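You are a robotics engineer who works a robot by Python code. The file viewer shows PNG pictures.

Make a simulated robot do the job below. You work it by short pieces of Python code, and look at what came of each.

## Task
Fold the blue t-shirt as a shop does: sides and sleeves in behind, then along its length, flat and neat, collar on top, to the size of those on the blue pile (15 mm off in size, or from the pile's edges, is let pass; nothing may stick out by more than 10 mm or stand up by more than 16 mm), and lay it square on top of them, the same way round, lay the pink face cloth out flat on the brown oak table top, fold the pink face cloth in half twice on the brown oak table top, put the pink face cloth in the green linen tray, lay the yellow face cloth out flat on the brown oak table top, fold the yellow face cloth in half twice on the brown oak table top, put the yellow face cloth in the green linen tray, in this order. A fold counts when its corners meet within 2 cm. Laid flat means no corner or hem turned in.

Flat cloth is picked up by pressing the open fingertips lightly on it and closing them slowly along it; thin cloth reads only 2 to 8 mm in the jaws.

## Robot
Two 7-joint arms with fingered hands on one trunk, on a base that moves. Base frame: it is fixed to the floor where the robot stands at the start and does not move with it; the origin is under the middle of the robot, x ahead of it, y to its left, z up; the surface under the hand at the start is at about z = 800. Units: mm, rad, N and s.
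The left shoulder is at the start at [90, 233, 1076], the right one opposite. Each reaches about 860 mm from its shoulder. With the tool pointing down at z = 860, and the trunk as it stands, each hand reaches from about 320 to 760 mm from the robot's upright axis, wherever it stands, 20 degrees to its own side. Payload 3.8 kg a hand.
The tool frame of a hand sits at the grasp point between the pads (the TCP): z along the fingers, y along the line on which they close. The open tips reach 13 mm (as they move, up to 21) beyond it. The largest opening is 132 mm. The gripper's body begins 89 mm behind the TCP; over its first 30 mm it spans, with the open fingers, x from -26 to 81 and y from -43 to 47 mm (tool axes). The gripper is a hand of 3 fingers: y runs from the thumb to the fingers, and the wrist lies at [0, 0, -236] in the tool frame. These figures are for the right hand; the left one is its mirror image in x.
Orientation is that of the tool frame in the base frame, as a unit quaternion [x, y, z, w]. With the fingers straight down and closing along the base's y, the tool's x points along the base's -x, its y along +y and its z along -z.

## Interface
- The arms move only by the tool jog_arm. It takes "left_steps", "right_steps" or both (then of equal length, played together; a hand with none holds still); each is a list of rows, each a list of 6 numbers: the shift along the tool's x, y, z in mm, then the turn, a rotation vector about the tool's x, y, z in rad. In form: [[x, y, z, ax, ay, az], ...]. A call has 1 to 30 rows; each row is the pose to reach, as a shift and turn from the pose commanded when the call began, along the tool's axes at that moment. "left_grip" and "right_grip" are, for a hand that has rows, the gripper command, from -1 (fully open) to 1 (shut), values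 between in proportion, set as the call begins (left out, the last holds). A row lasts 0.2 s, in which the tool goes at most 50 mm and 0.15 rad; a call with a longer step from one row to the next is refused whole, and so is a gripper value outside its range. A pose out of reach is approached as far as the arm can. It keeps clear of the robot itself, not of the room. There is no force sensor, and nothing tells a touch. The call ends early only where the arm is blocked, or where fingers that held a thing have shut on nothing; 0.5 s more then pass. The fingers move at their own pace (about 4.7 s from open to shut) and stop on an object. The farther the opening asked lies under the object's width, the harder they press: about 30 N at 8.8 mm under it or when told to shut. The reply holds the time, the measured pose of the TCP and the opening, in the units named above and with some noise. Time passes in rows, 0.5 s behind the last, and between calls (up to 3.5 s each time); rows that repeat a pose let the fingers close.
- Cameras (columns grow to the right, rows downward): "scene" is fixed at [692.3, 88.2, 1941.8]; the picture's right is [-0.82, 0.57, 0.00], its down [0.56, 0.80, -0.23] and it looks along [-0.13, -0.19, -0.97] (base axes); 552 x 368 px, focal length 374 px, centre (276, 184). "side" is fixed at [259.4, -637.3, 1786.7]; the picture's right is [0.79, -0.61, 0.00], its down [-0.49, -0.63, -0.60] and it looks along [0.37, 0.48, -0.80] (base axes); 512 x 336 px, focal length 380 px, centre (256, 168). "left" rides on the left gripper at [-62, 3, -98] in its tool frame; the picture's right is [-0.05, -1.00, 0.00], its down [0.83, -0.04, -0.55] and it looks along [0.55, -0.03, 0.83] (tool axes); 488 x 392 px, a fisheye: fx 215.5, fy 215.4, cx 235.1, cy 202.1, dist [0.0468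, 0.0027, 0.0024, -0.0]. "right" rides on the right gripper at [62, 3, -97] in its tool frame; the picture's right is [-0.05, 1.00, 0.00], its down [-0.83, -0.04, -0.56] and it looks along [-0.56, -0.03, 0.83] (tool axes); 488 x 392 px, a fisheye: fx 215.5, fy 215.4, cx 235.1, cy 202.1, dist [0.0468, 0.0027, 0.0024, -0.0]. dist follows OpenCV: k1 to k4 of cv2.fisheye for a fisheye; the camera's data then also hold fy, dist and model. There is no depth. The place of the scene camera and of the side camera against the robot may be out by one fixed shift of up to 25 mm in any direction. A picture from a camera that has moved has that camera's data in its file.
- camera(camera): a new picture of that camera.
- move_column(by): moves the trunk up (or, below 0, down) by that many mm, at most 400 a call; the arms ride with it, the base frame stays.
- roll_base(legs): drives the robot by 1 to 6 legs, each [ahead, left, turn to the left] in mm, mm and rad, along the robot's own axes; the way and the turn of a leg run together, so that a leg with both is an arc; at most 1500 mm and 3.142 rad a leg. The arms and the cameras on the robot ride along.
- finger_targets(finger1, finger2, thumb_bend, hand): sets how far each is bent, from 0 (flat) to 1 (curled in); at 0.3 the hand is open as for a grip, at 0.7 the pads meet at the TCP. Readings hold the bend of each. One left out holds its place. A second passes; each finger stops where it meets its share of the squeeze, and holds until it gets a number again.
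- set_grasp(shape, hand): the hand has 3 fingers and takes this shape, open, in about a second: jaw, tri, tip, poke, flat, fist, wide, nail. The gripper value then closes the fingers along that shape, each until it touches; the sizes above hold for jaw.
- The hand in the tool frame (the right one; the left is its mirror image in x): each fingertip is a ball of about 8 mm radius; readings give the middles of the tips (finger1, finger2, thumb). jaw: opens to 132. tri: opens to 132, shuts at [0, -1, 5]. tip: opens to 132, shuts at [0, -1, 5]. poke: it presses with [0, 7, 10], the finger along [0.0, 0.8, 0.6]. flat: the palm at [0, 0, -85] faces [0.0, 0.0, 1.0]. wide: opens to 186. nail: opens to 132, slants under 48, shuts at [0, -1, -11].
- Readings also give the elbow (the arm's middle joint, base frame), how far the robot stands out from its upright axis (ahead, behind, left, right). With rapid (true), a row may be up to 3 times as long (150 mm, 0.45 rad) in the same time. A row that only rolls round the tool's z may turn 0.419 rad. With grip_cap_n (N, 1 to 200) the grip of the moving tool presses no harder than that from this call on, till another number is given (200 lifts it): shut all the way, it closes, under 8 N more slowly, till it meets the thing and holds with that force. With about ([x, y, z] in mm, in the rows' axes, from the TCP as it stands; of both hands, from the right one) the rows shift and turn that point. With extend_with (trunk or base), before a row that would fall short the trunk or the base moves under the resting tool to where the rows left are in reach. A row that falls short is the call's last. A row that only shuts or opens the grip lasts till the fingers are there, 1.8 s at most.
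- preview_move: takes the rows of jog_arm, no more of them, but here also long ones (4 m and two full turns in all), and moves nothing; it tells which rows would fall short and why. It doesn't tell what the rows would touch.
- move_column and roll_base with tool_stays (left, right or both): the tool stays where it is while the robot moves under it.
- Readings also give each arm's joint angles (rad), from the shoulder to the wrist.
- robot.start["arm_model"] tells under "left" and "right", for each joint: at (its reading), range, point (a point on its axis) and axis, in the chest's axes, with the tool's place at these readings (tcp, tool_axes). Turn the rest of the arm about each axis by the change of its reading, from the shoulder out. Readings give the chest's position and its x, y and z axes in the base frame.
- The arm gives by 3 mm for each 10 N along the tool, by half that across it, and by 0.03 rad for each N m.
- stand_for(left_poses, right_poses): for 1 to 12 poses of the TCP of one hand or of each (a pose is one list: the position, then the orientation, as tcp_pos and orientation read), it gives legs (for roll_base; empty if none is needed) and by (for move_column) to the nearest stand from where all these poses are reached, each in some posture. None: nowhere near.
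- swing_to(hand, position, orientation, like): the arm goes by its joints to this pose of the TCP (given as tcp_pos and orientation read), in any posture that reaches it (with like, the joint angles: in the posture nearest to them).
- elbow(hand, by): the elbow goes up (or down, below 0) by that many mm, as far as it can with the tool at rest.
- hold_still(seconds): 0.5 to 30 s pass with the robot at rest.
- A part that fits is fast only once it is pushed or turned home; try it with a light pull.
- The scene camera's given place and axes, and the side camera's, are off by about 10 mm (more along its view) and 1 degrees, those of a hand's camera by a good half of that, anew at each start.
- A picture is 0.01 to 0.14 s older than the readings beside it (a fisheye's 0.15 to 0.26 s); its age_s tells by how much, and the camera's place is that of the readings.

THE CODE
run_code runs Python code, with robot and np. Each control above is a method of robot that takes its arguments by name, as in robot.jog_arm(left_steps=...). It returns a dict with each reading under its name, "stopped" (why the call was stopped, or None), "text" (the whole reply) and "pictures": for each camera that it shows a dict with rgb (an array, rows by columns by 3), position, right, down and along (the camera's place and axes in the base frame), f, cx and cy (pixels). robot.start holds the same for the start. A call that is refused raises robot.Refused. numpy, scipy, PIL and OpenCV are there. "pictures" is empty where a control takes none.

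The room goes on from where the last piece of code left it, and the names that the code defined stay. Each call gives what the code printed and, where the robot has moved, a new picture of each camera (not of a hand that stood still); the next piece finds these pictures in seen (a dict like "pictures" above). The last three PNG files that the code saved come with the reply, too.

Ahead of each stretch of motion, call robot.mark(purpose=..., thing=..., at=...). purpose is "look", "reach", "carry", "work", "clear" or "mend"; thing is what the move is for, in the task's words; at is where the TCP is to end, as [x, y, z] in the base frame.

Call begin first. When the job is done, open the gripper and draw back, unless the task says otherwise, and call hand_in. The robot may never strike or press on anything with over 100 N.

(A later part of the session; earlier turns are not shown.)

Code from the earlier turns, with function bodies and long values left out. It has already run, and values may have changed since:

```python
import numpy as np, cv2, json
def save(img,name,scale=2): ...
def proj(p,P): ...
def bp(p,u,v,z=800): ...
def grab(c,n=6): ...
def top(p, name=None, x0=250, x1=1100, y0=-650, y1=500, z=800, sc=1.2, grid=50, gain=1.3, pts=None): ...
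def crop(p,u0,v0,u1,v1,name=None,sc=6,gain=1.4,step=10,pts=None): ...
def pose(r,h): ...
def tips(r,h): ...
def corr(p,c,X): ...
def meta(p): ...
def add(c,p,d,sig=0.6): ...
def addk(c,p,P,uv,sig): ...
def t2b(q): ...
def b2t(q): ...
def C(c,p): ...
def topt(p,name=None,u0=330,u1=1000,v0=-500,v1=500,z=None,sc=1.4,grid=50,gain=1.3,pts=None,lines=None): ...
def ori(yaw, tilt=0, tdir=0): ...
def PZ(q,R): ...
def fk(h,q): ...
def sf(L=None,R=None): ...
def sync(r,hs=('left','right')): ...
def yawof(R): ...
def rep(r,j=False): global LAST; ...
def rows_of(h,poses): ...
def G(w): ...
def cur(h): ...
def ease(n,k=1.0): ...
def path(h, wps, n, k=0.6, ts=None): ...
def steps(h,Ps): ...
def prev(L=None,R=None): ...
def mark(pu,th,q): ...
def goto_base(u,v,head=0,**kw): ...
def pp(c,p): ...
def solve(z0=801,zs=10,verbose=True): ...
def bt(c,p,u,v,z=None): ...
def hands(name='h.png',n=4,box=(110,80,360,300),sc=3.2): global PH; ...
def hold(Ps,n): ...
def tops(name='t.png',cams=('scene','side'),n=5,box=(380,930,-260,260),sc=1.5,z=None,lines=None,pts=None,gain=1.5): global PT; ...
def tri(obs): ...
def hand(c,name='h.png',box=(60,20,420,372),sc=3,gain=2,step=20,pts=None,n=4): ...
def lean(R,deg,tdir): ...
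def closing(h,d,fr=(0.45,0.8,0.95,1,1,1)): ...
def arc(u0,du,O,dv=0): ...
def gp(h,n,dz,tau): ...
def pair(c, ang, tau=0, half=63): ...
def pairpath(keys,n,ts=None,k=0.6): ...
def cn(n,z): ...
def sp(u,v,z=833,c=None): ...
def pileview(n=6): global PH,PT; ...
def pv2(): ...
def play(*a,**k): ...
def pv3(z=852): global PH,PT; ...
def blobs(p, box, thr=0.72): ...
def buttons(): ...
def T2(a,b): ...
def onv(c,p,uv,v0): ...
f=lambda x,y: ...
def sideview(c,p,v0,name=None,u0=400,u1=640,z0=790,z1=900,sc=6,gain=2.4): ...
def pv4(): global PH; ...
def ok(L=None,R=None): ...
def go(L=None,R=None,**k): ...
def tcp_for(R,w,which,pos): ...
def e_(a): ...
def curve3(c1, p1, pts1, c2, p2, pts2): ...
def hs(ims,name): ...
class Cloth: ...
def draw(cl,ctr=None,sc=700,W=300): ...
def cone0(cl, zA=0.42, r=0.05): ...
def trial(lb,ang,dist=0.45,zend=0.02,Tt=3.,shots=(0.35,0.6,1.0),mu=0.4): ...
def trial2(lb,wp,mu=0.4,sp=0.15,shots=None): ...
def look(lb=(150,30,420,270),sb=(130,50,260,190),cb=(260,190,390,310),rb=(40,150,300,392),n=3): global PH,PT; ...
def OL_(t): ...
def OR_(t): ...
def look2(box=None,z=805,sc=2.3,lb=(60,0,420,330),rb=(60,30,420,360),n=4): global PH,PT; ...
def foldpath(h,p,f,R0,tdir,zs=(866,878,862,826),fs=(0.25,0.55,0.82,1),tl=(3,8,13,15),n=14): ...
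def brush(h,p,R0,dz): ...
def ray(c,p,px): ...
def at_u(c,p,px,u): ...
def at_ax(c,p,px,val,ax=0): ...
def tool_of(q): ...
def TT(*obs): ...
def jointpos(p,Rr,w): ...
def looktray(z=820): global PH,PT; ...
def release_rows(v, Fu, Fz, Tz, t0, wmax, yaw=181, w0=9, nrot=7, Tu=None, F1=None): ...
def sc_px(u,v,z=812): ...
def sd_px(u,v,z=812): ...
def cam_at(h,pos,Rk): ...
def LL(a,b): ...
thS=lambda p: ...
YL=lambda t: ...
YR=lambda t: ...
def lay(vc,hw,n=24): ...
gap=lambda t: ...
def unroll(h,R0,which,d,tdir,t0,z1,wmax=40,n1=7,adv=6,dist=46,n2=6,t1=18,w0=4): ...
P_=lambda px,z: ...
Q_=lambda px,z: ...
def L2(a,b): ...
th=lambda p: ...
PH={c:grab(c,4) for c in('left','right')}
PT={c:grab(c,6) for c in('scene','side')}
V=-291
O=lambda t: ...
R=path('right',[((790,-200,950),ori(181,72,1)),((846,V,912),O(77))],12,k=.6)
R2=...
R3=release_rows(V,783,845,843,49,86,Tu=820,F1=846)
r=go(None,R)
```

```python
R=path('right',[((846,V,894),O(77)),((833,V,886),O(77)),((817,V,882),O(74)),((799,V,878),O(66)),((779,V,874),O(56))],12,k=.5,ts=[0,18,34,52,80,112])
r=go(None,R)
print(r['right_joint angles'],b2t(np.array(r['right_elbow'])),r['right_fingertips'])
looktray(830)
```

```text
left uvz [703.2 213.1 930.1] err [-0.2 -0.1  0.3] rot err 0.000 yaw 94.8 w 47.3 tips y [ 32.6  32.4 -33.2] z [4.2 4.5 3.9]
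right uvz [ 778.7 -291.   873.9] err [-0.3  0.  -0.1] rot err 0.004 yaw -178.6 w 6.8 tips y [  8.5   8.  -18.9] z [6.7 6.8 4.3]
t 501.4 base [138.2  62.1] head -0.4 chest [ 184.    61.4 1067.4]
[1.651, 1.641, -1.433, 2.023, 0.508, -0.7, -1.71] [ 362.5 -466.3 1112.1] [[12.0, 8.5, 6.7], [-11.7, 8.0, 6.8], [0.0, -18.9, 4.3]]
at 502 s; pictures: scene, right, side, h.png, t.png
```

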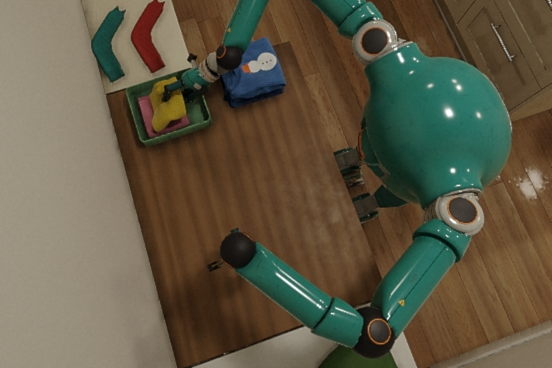

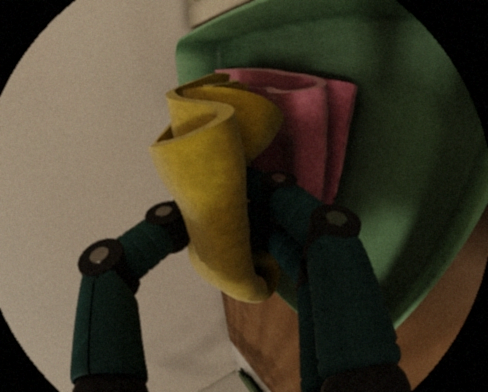

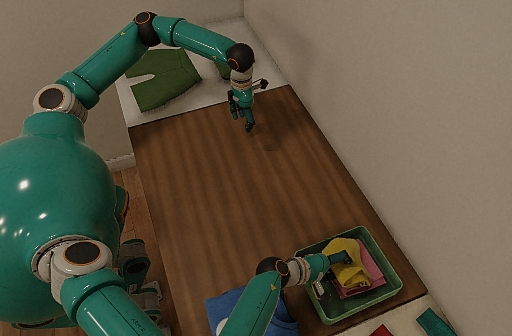

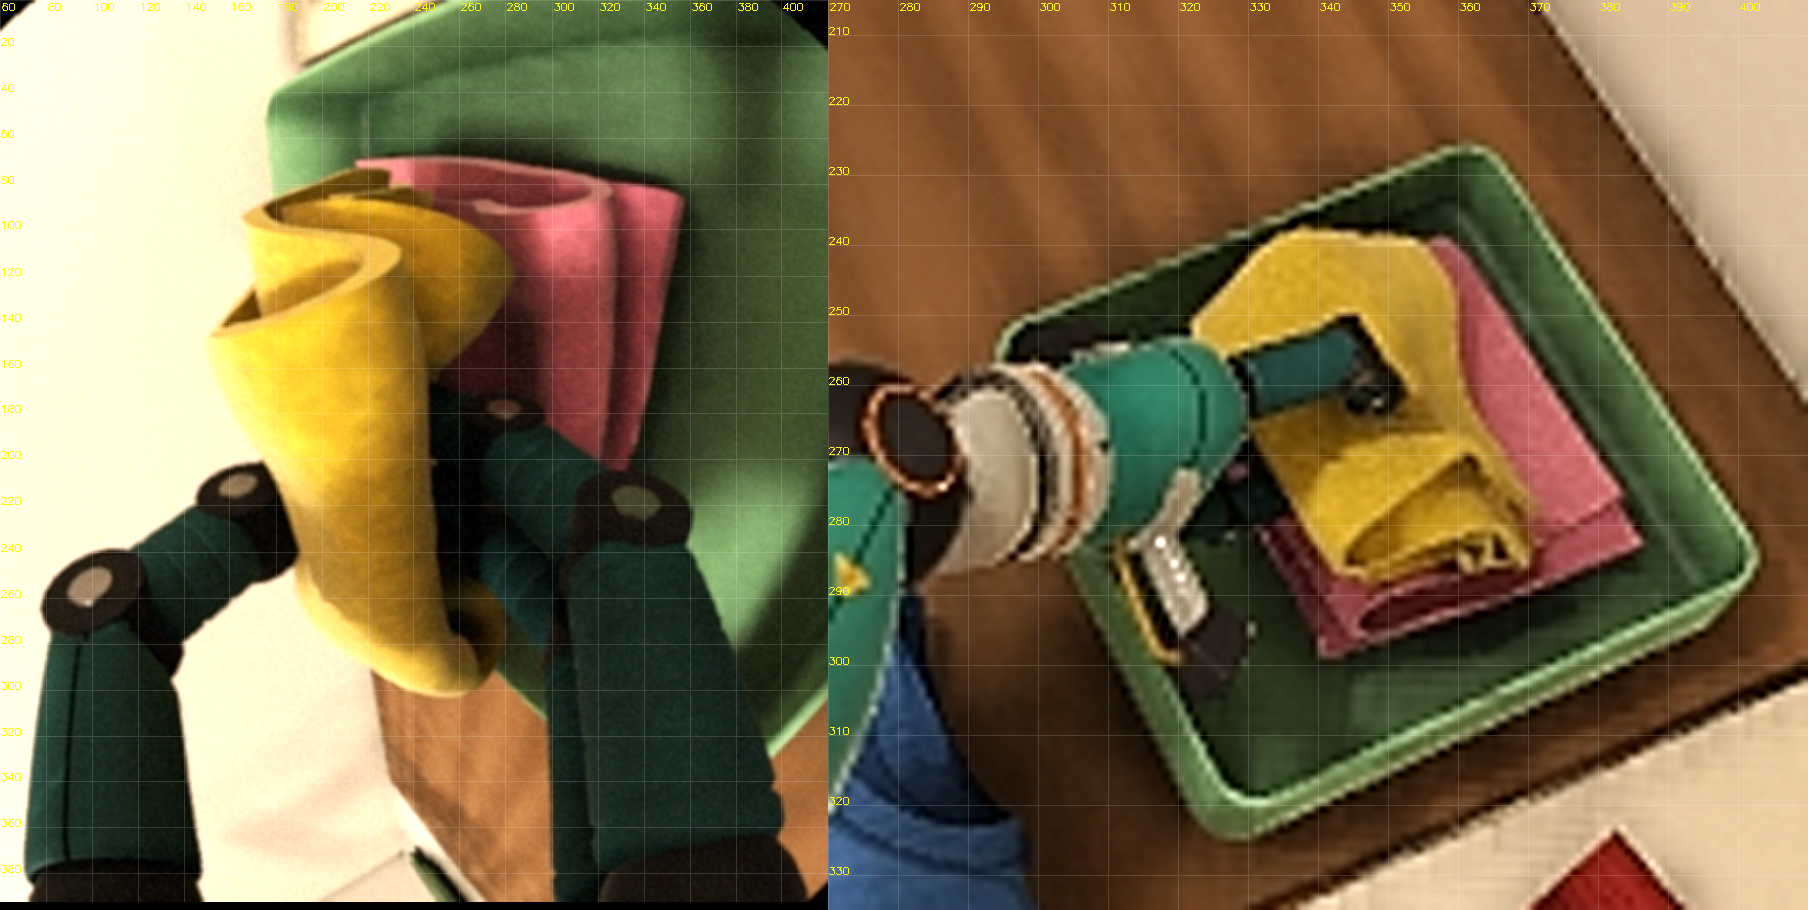

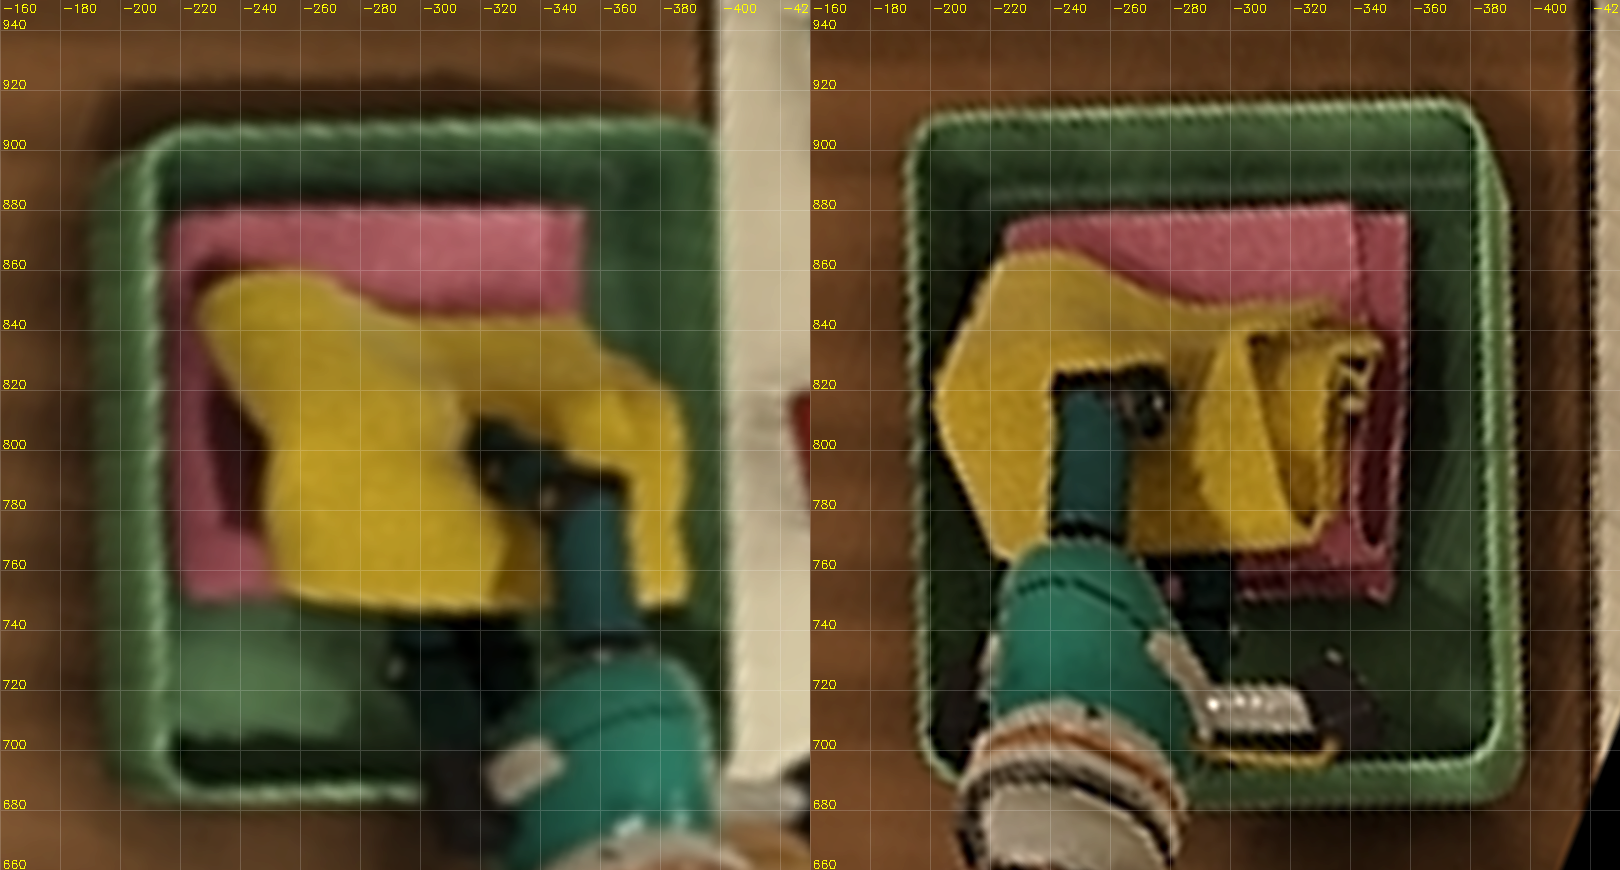

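```python
PH['right']=grab('right',10); PT['side']=grab('side',12)
hs([crop(PH['right'],150,55,330,175,None,sc=6,gain=2.6,step=10),crop(PT['side'],335,260,390,302,None,sc=16,gain=2,step=10)],'h.png')
for n,a in(('A',(229,75)),('D',(235,83)),('C',(248,86)),('lowtube',(284,118))):
    print(n,[at_ax('right',PH['right'],a,z,2).round(0) for z in(826,832,840,850,860)])
print('pink tube',TT(('right',(326,83)),('side',(345.5,294))).round(0),TT(('right',(358,86)),('side',(341,299))).round(0))
```

```text
A [array([ 846., -353.,  826.]), array([ 837., -353.,  832.]), array([ 824., -353.,  840.]), array([ 809., -353.,  850.]), array([ 793., -354.,  860.])]
D [array([ 838., -346.,  826.]), array([ 830., -347.,  832.]), array([ 818., -348.,  840.]), array([ 803., -349.,  850.]), array([ 789., -350.,  860.])]
C [array([ 823., -345.,  826.]), array([ 815., -346.,  832.]), array([ 805., -346.,  840.]), array([ 792., -348.,  850.]), array([ 779., -349.,  860.])]
lowtube [array([ 788., -328.,  826.]), array([ 783., -330.,  832.]), array([ 775., -332.,  840.]), array([ 766., -335.,  850.]), array([ 756., -338.,  860.])]
pink tube [ 770. -347.  817.] [ 758. -349.  802.]
at 502 s; pictures: h.png
```

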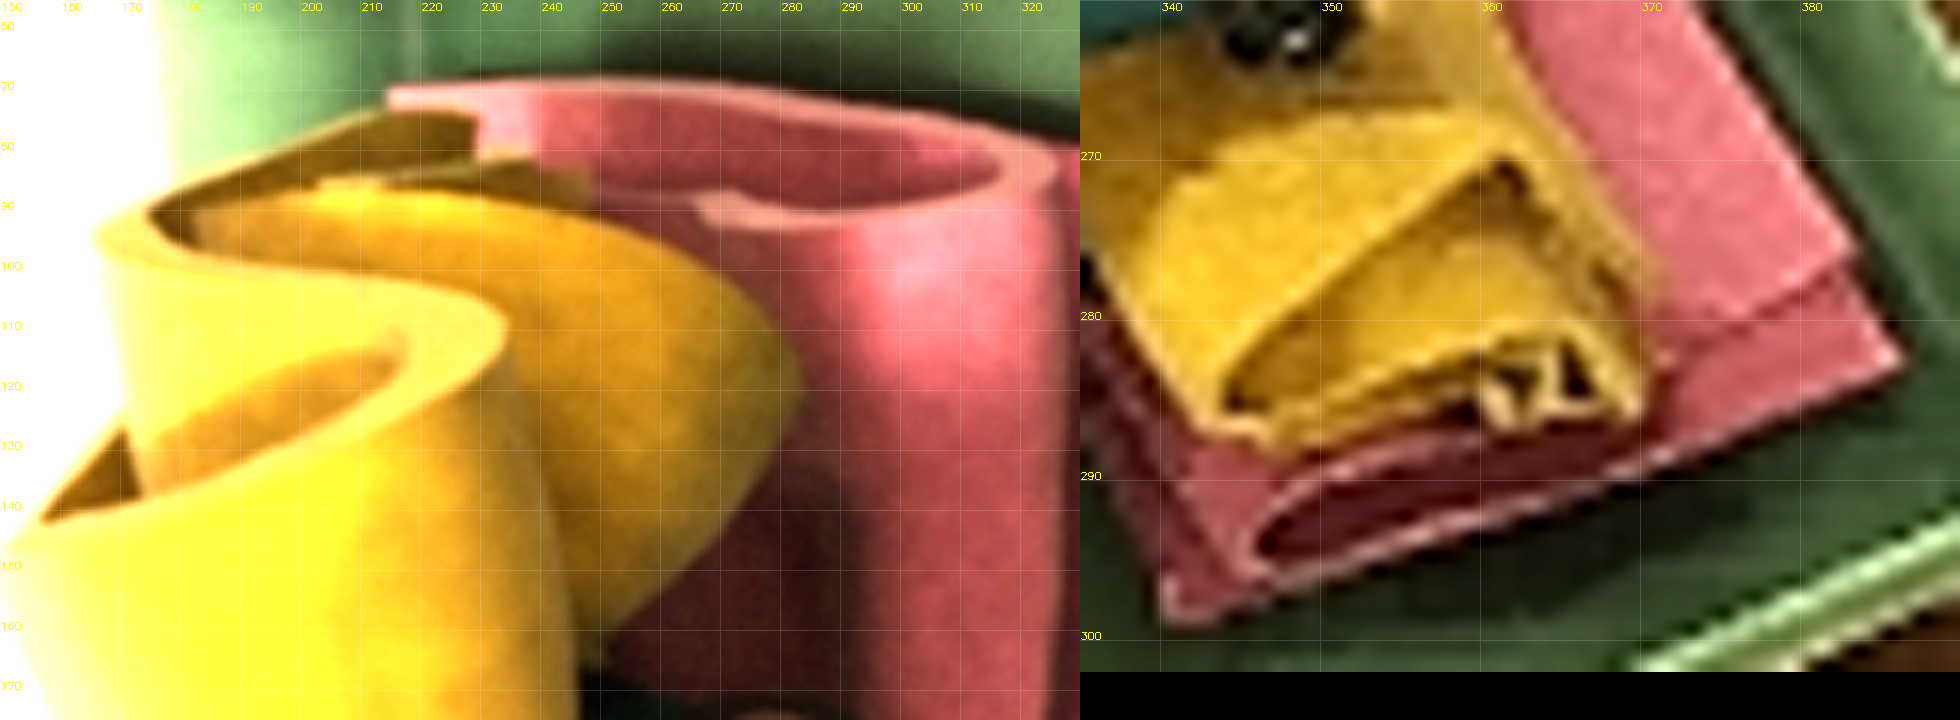

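```python
R=path('right',[((769,V,864),O(52)),((762,V,855),O(47))],5,k=.6)
r=go(None,R)
print(r['right_fingertips'])
looktray(830)
PH['right']=grab('right',10); PT['side']=grab('side',12)
hs([crop(PH['right'],120,50,330,200,None,sc=5,gain=2.6,step=10),crop(PT['side'],325,255,390,305,None,sc=14,gain=2,step=10)],'h.png')
```

```text
left uvz [703.3 213.1 930.1] err [-0.1 -0.   0.3] rot err 0.000 yaw 94.8 w 47.3 tips y [ 32.6  32.4 -33.2] z [4.2 4.5 3.9]
right uvz [ 762.  -291.3  855.3] err [-0.  -0.3  0.3] rot err 0.002 yaw -179.0 w 6.8 tips y [  8.5   8.  -18.9] z [6.7 6.8 4.3]
t 503.0 base [138.3  62.2] head -0.4 chest [ 184.    61.4 1067.4]
[[12.0, 8.5, 6.7], [-11.7, 8.0, 6.8], [0.0, -18.9, 4.3]]
at 503 s; pictures: scene, right, side, t.png, h.png
```

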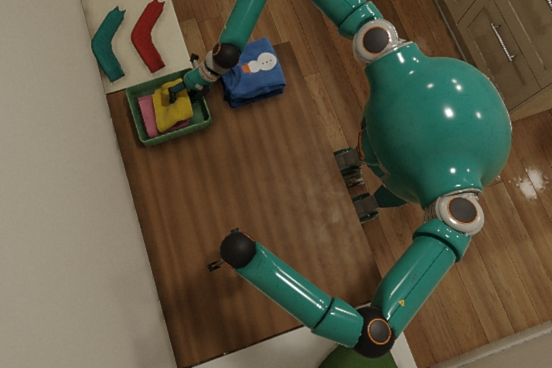

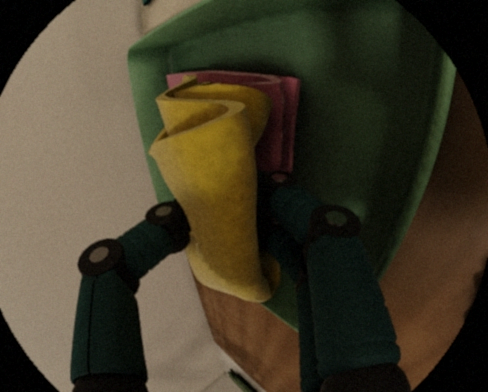

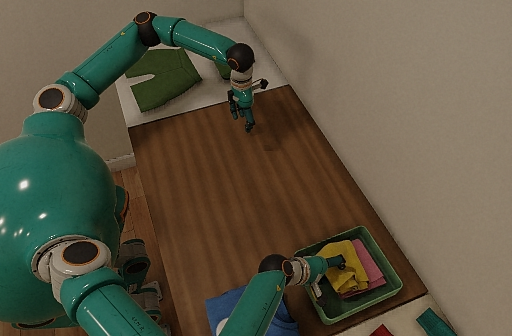

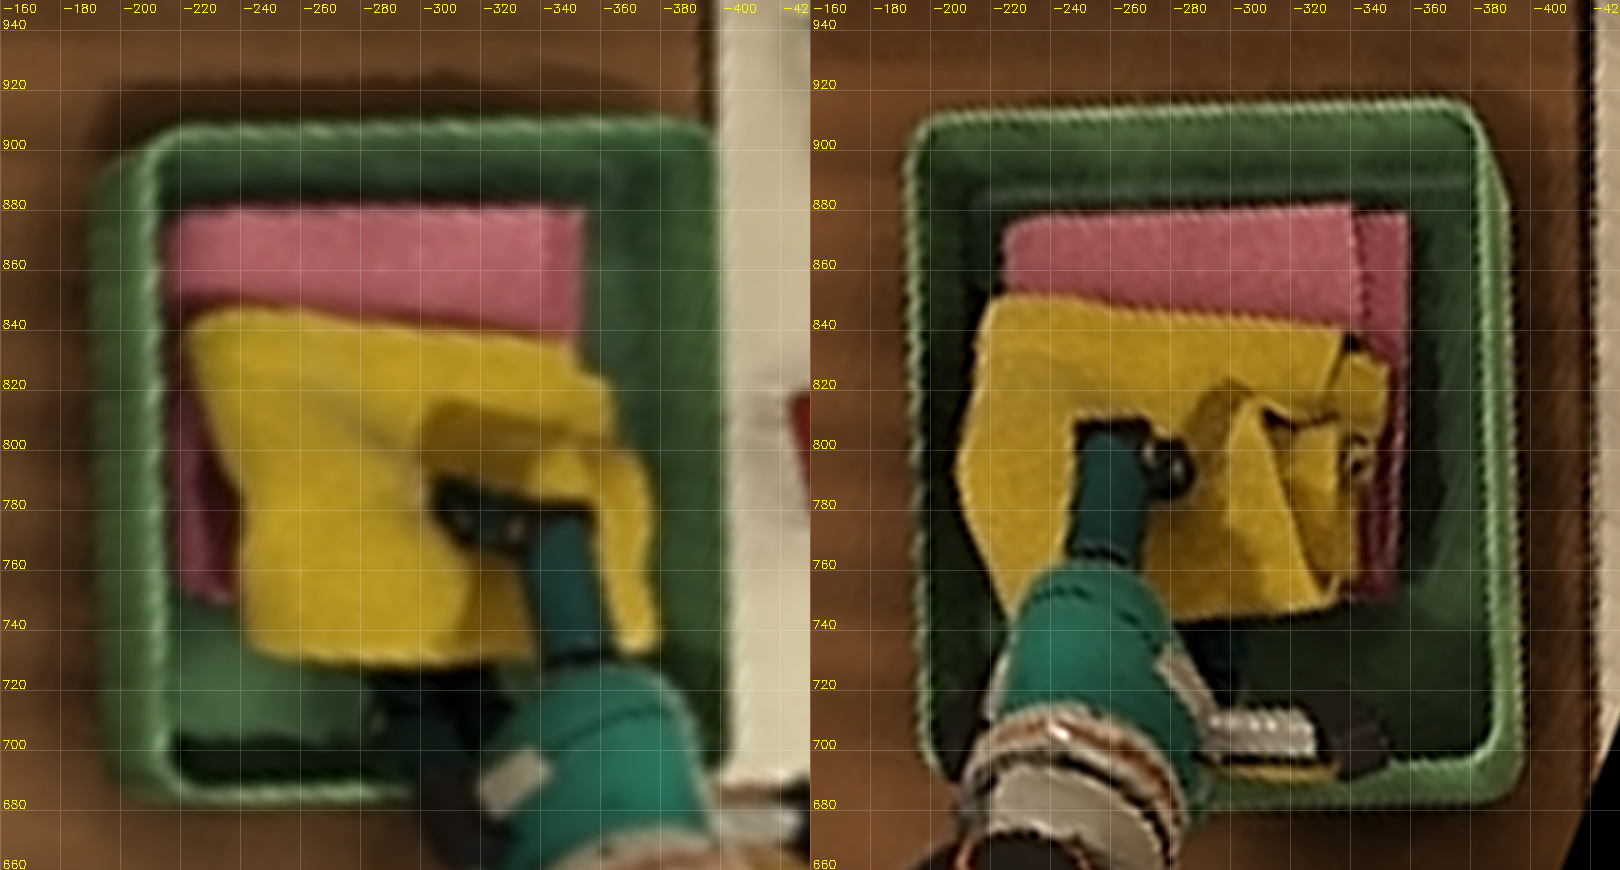

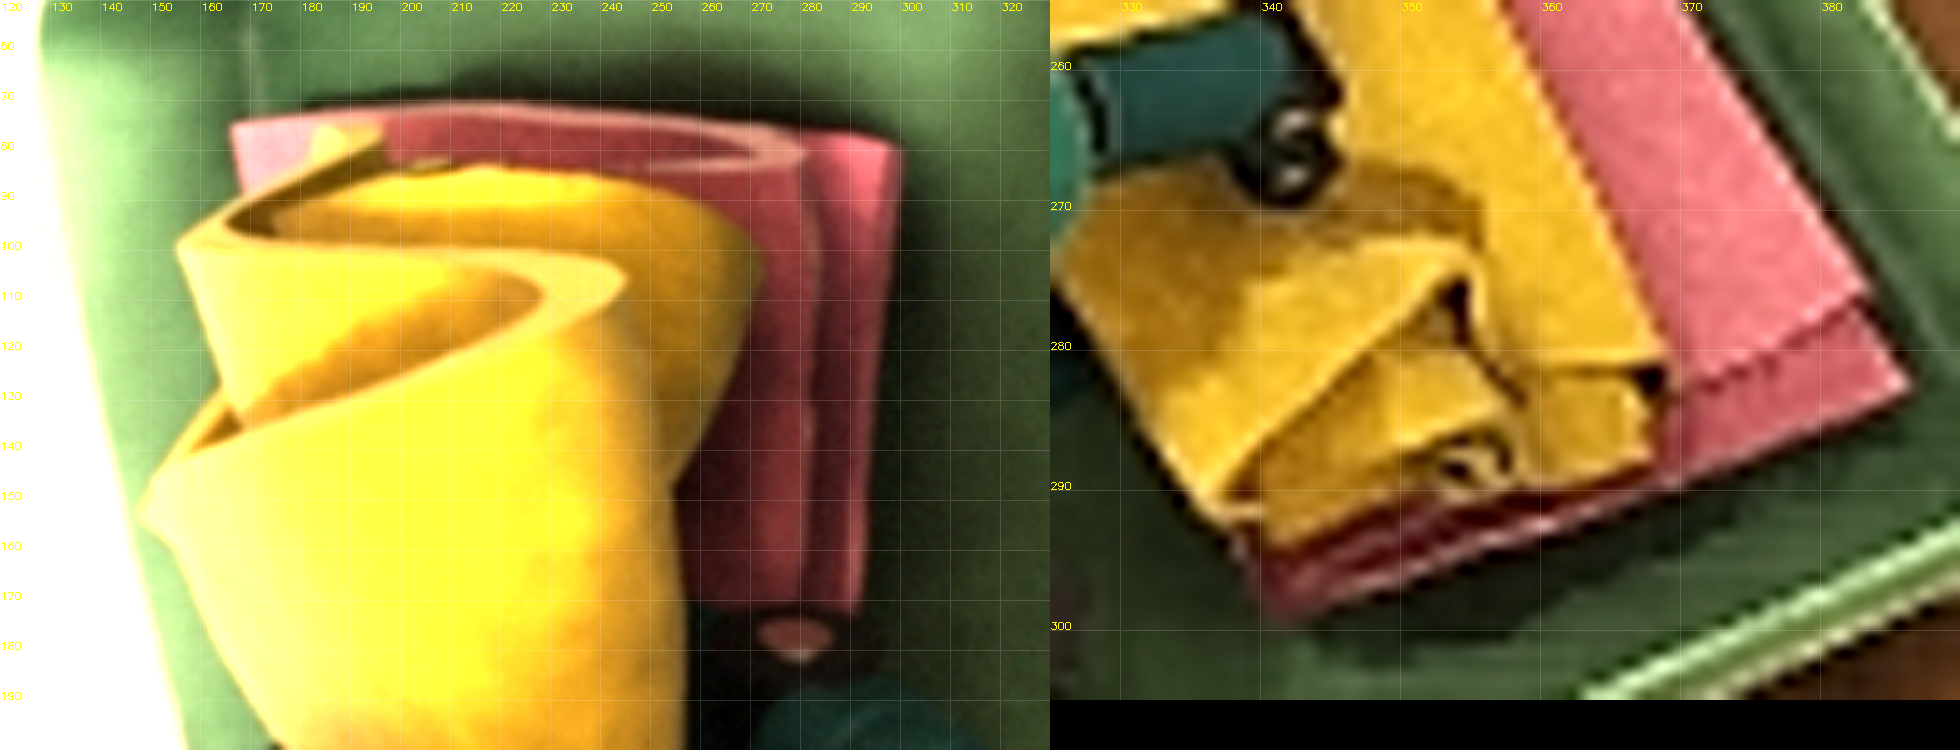

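```python
def avg(c,n):
    a=[robot.camera(camera=c)['pictures'][c] for _ in range(n)]
    p=dict(a[-1]); p['f32']=np.mean([x['rgb'].astype(np.float32) for x in a],0); p['rgb']=p['f32'].round().astype(np.uint8); return p
def zoom(p,b,sc,g=0.55,gain=1.5,sharp=0.0):
    im=p['f32']
    if sharp: im=im+sharp*(im-cv2.GaussianBlur(im,(0,0),0.9))
    im=cv2.resize(im[b[1]:b[3],b[0]:b[2]],None,fx=sc,fy=sc,interpolation=cv2.INTER_LANCZOS4)
    return (np.clip(gain*np.clip(im/255,0,1)**g,0,1)*255).astype(np.uint8)
S=avg('side',16); Rr_=avg('right',16); Sc=avg('scene',12)
hs([zoom(S,(344,272,376,298),30,sharp=0.6,gain=1.3),zoom(Rr_,(160,64,240,110),11,gain=1.6)],'h.png')
hs([zoom(Sc,(135,76,185,116),22,sharp=0.6,gain=1.3)],'t.png')
```

```text
at 503 s; pictures: h.png, t.png
```

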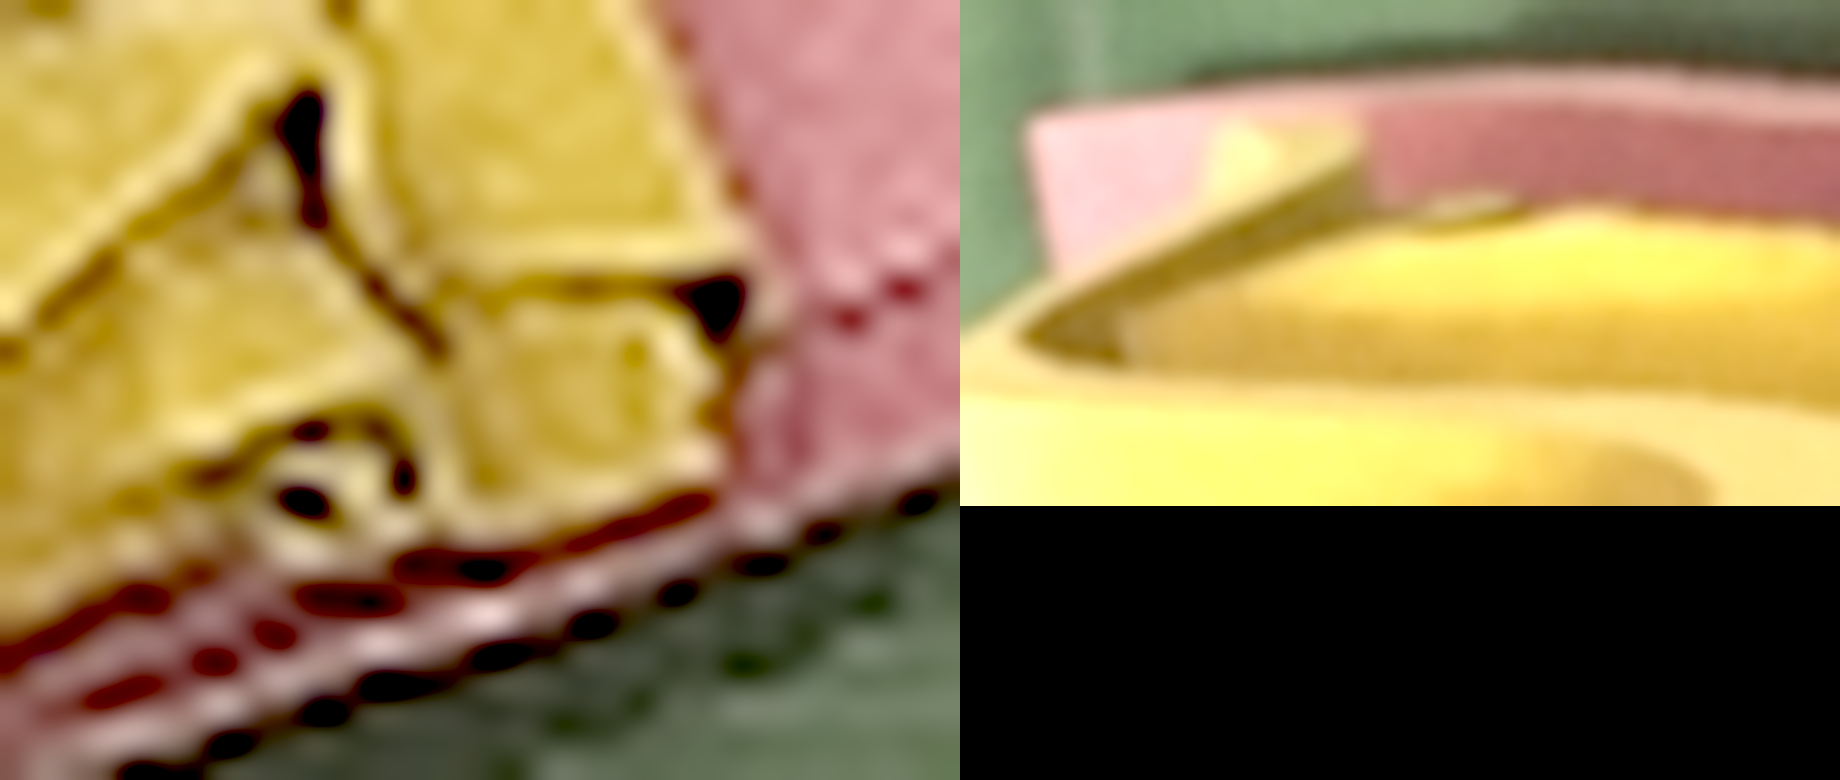

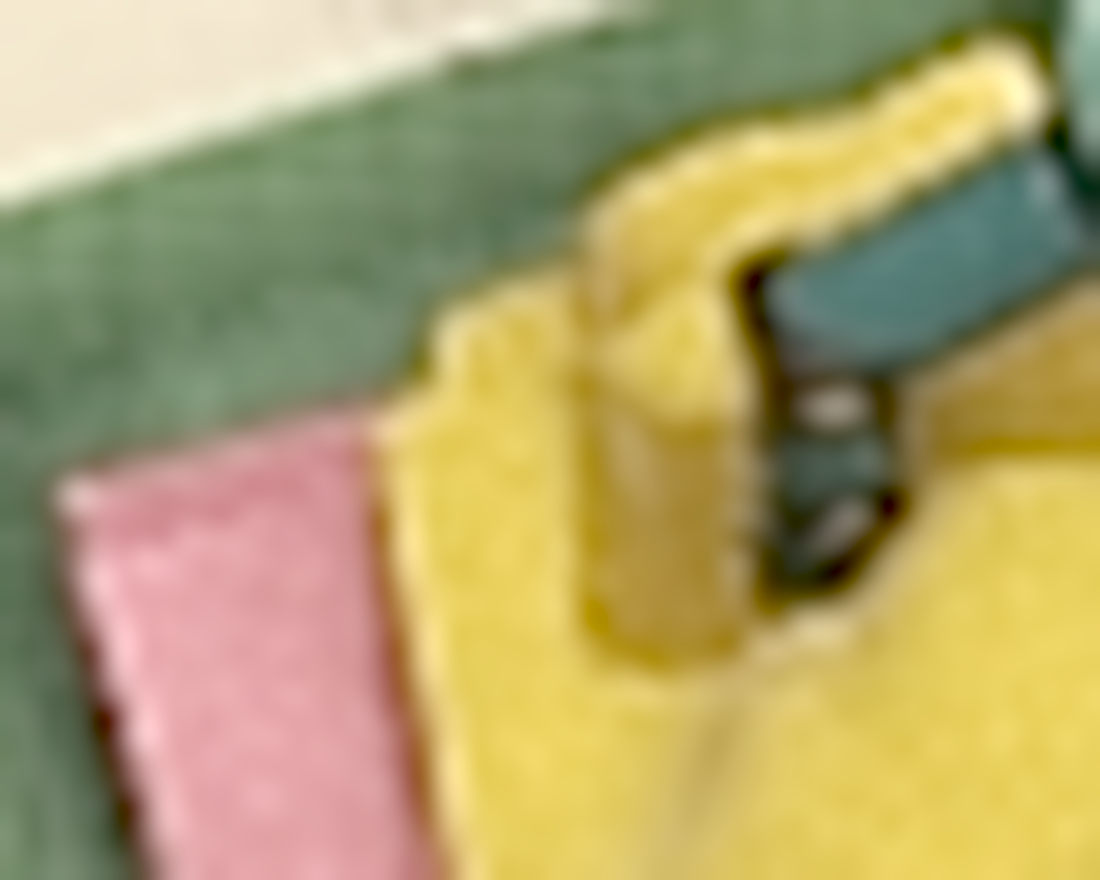

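```python
R=path('right',[((770,V,853.5),O(48)),((782,V,853),O(49))],5,k=.6)
r=go(None,R)
print(r['right_fingertips'])
looktray(832)
S=avg('side',8); Rr_=avg('right',8)
hs([zoom(S,(330,262,390,302),17,gain=1.3),zoom(Rr_,(130,55,330,190),5,gain=1.6)],'h.png')
```

```text
left uvz [703.2 213.1 930.1] err [-0.2 -0.1  0.3] rot err 0.000 yaw 94.8 w 47.3 tips y [ 32.6  32.4 -33.2] z [4.2 4.5 3.9]
right uvz [ 781.9 -291.2  853.2] err [-0.1 -0.2  0.2] rot err 0.004 yaw -178.9 w 6.8 tips y [  8.5   8.  -18.9] z [6.7 6.8 4.3]
t 504.3 base [138.2  62.1] head -0.4 chest [ 184.    61.4 1067.4]
[[12.0, 8.5, 6.7], [-11.7, 8.0, 6.8], [0.0, -18.9, 4.3]]
at 504 s; pictures: scene, right, side, t.png
```

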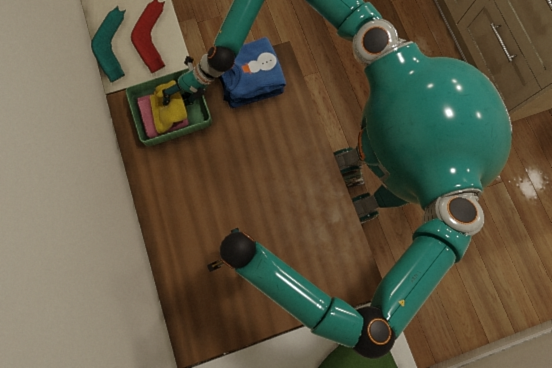

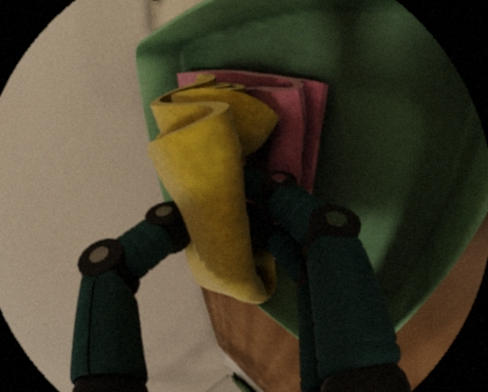

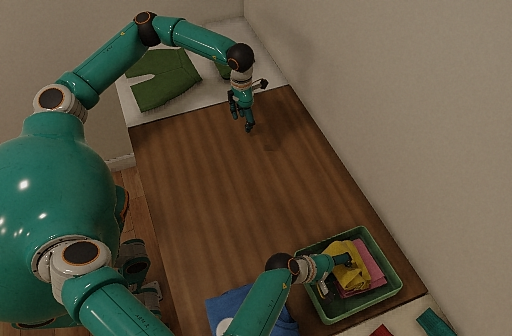

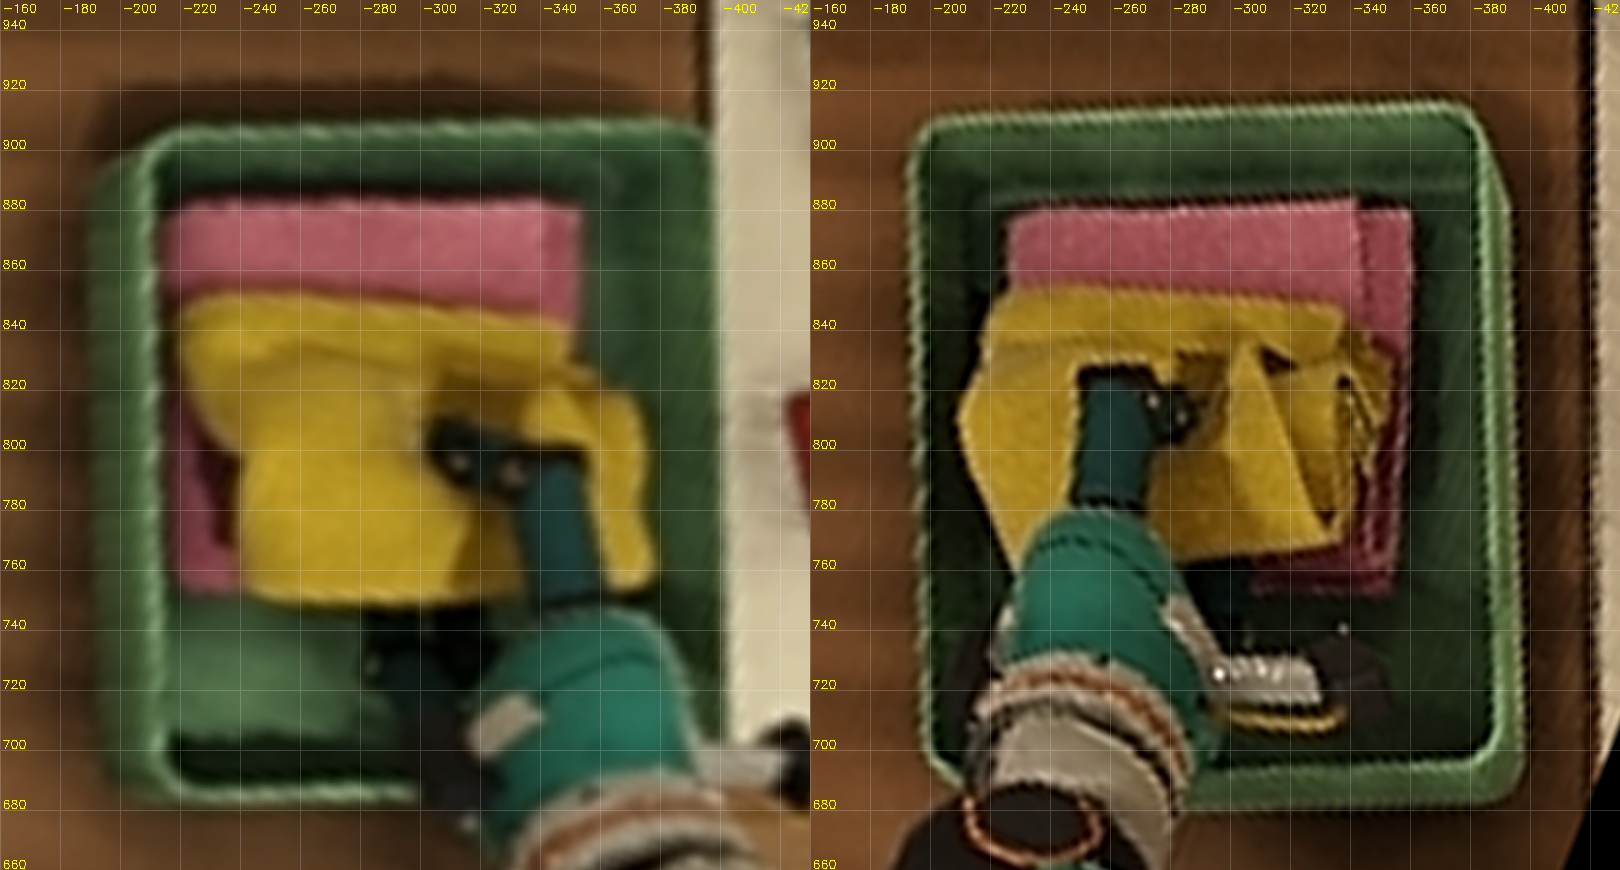

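```python
hs([zoom(S,(330,262,390,302),17,gain=1.3),zoom(Rr_,(130,55,330,190),4,gain=1.6)],'a.png')
```

```text
at 504 s; pictures: a.png
```

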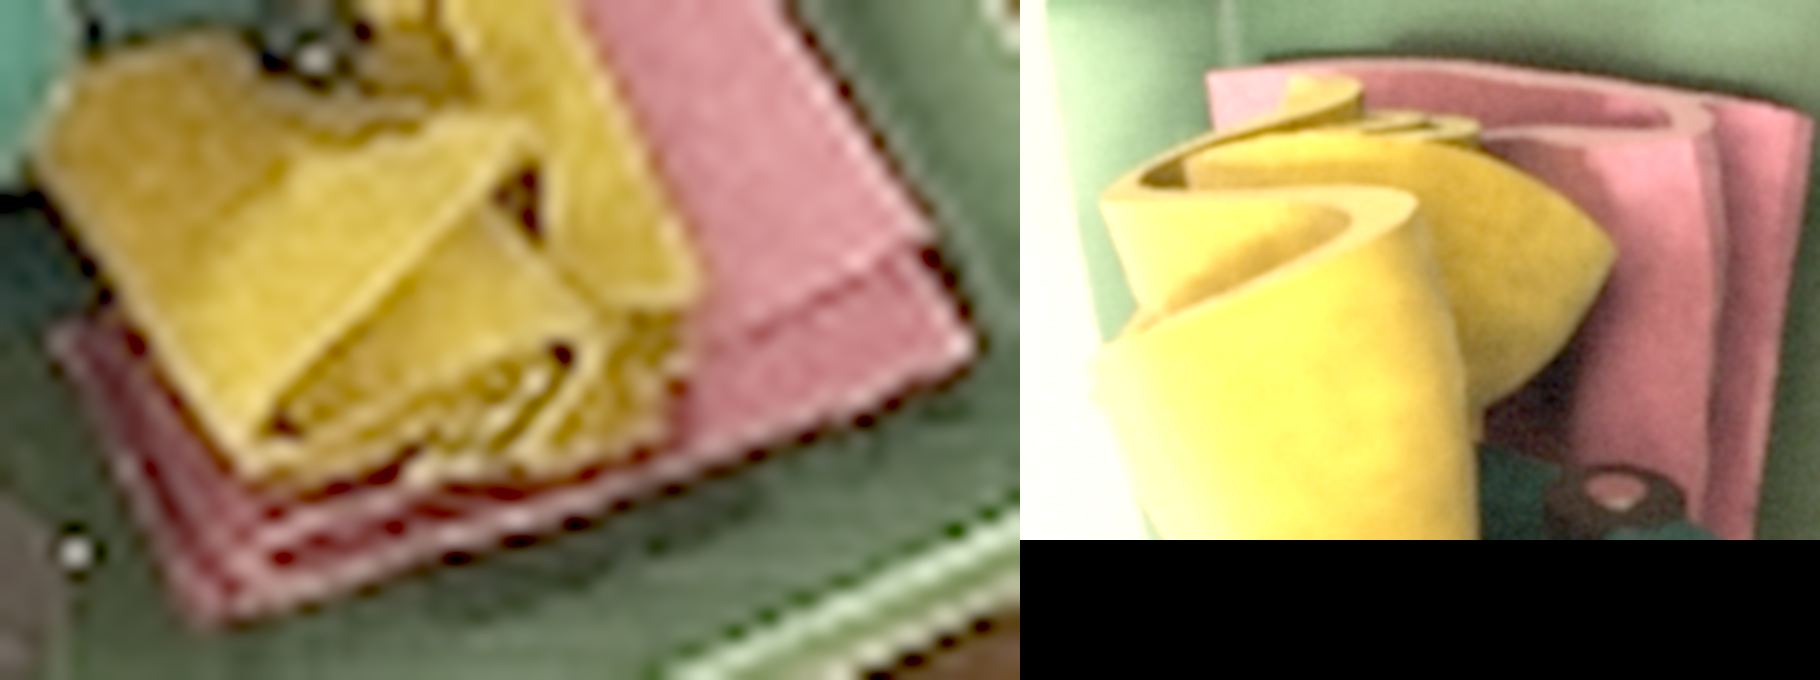

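```python
mark('mend','yellow face cloth',(760,V,854))
R=path('right',[((760,V,853.5),O(44))],5,k=.6)
r=go(None,R)
print(r['right_fingertips'])
looktray(832)
S=avg('side',8); Rr_=avg('right',8)
hs([zoom(S,(325,262,385,302),17,gain=1.3),zoom(Rr_,(130,55,330,215),4,gain=1.6)],'a.png')
```

```text
left uvz [703.3 213.2 930.2] err [-0.1  0.1  0.4] rot err 0.002 yaw 94.8 w 47.3 tips y [ 32.6  32.4 -33.2] z [4.2 4.5 3.9]
right uvz [ 760.  -291.2  854.1] err [-0.  -0.2  0.6] rot err 0.003 yaw -179.0 w 6.8 tips y [  8.5   8.  -18. ] z [6.7 6.8 3.8]
t 505.8 base [138.3  62.2] head -0.4 chest [ 184.    61.5 1067.7]
[[12.0, 8.5, 6.7], [-11.7, 8.0, 6.8], [-0.1, -18.0, 3.8]]
at 506 s; pictures: scene, right, side, h.png, t.png, a.png
```

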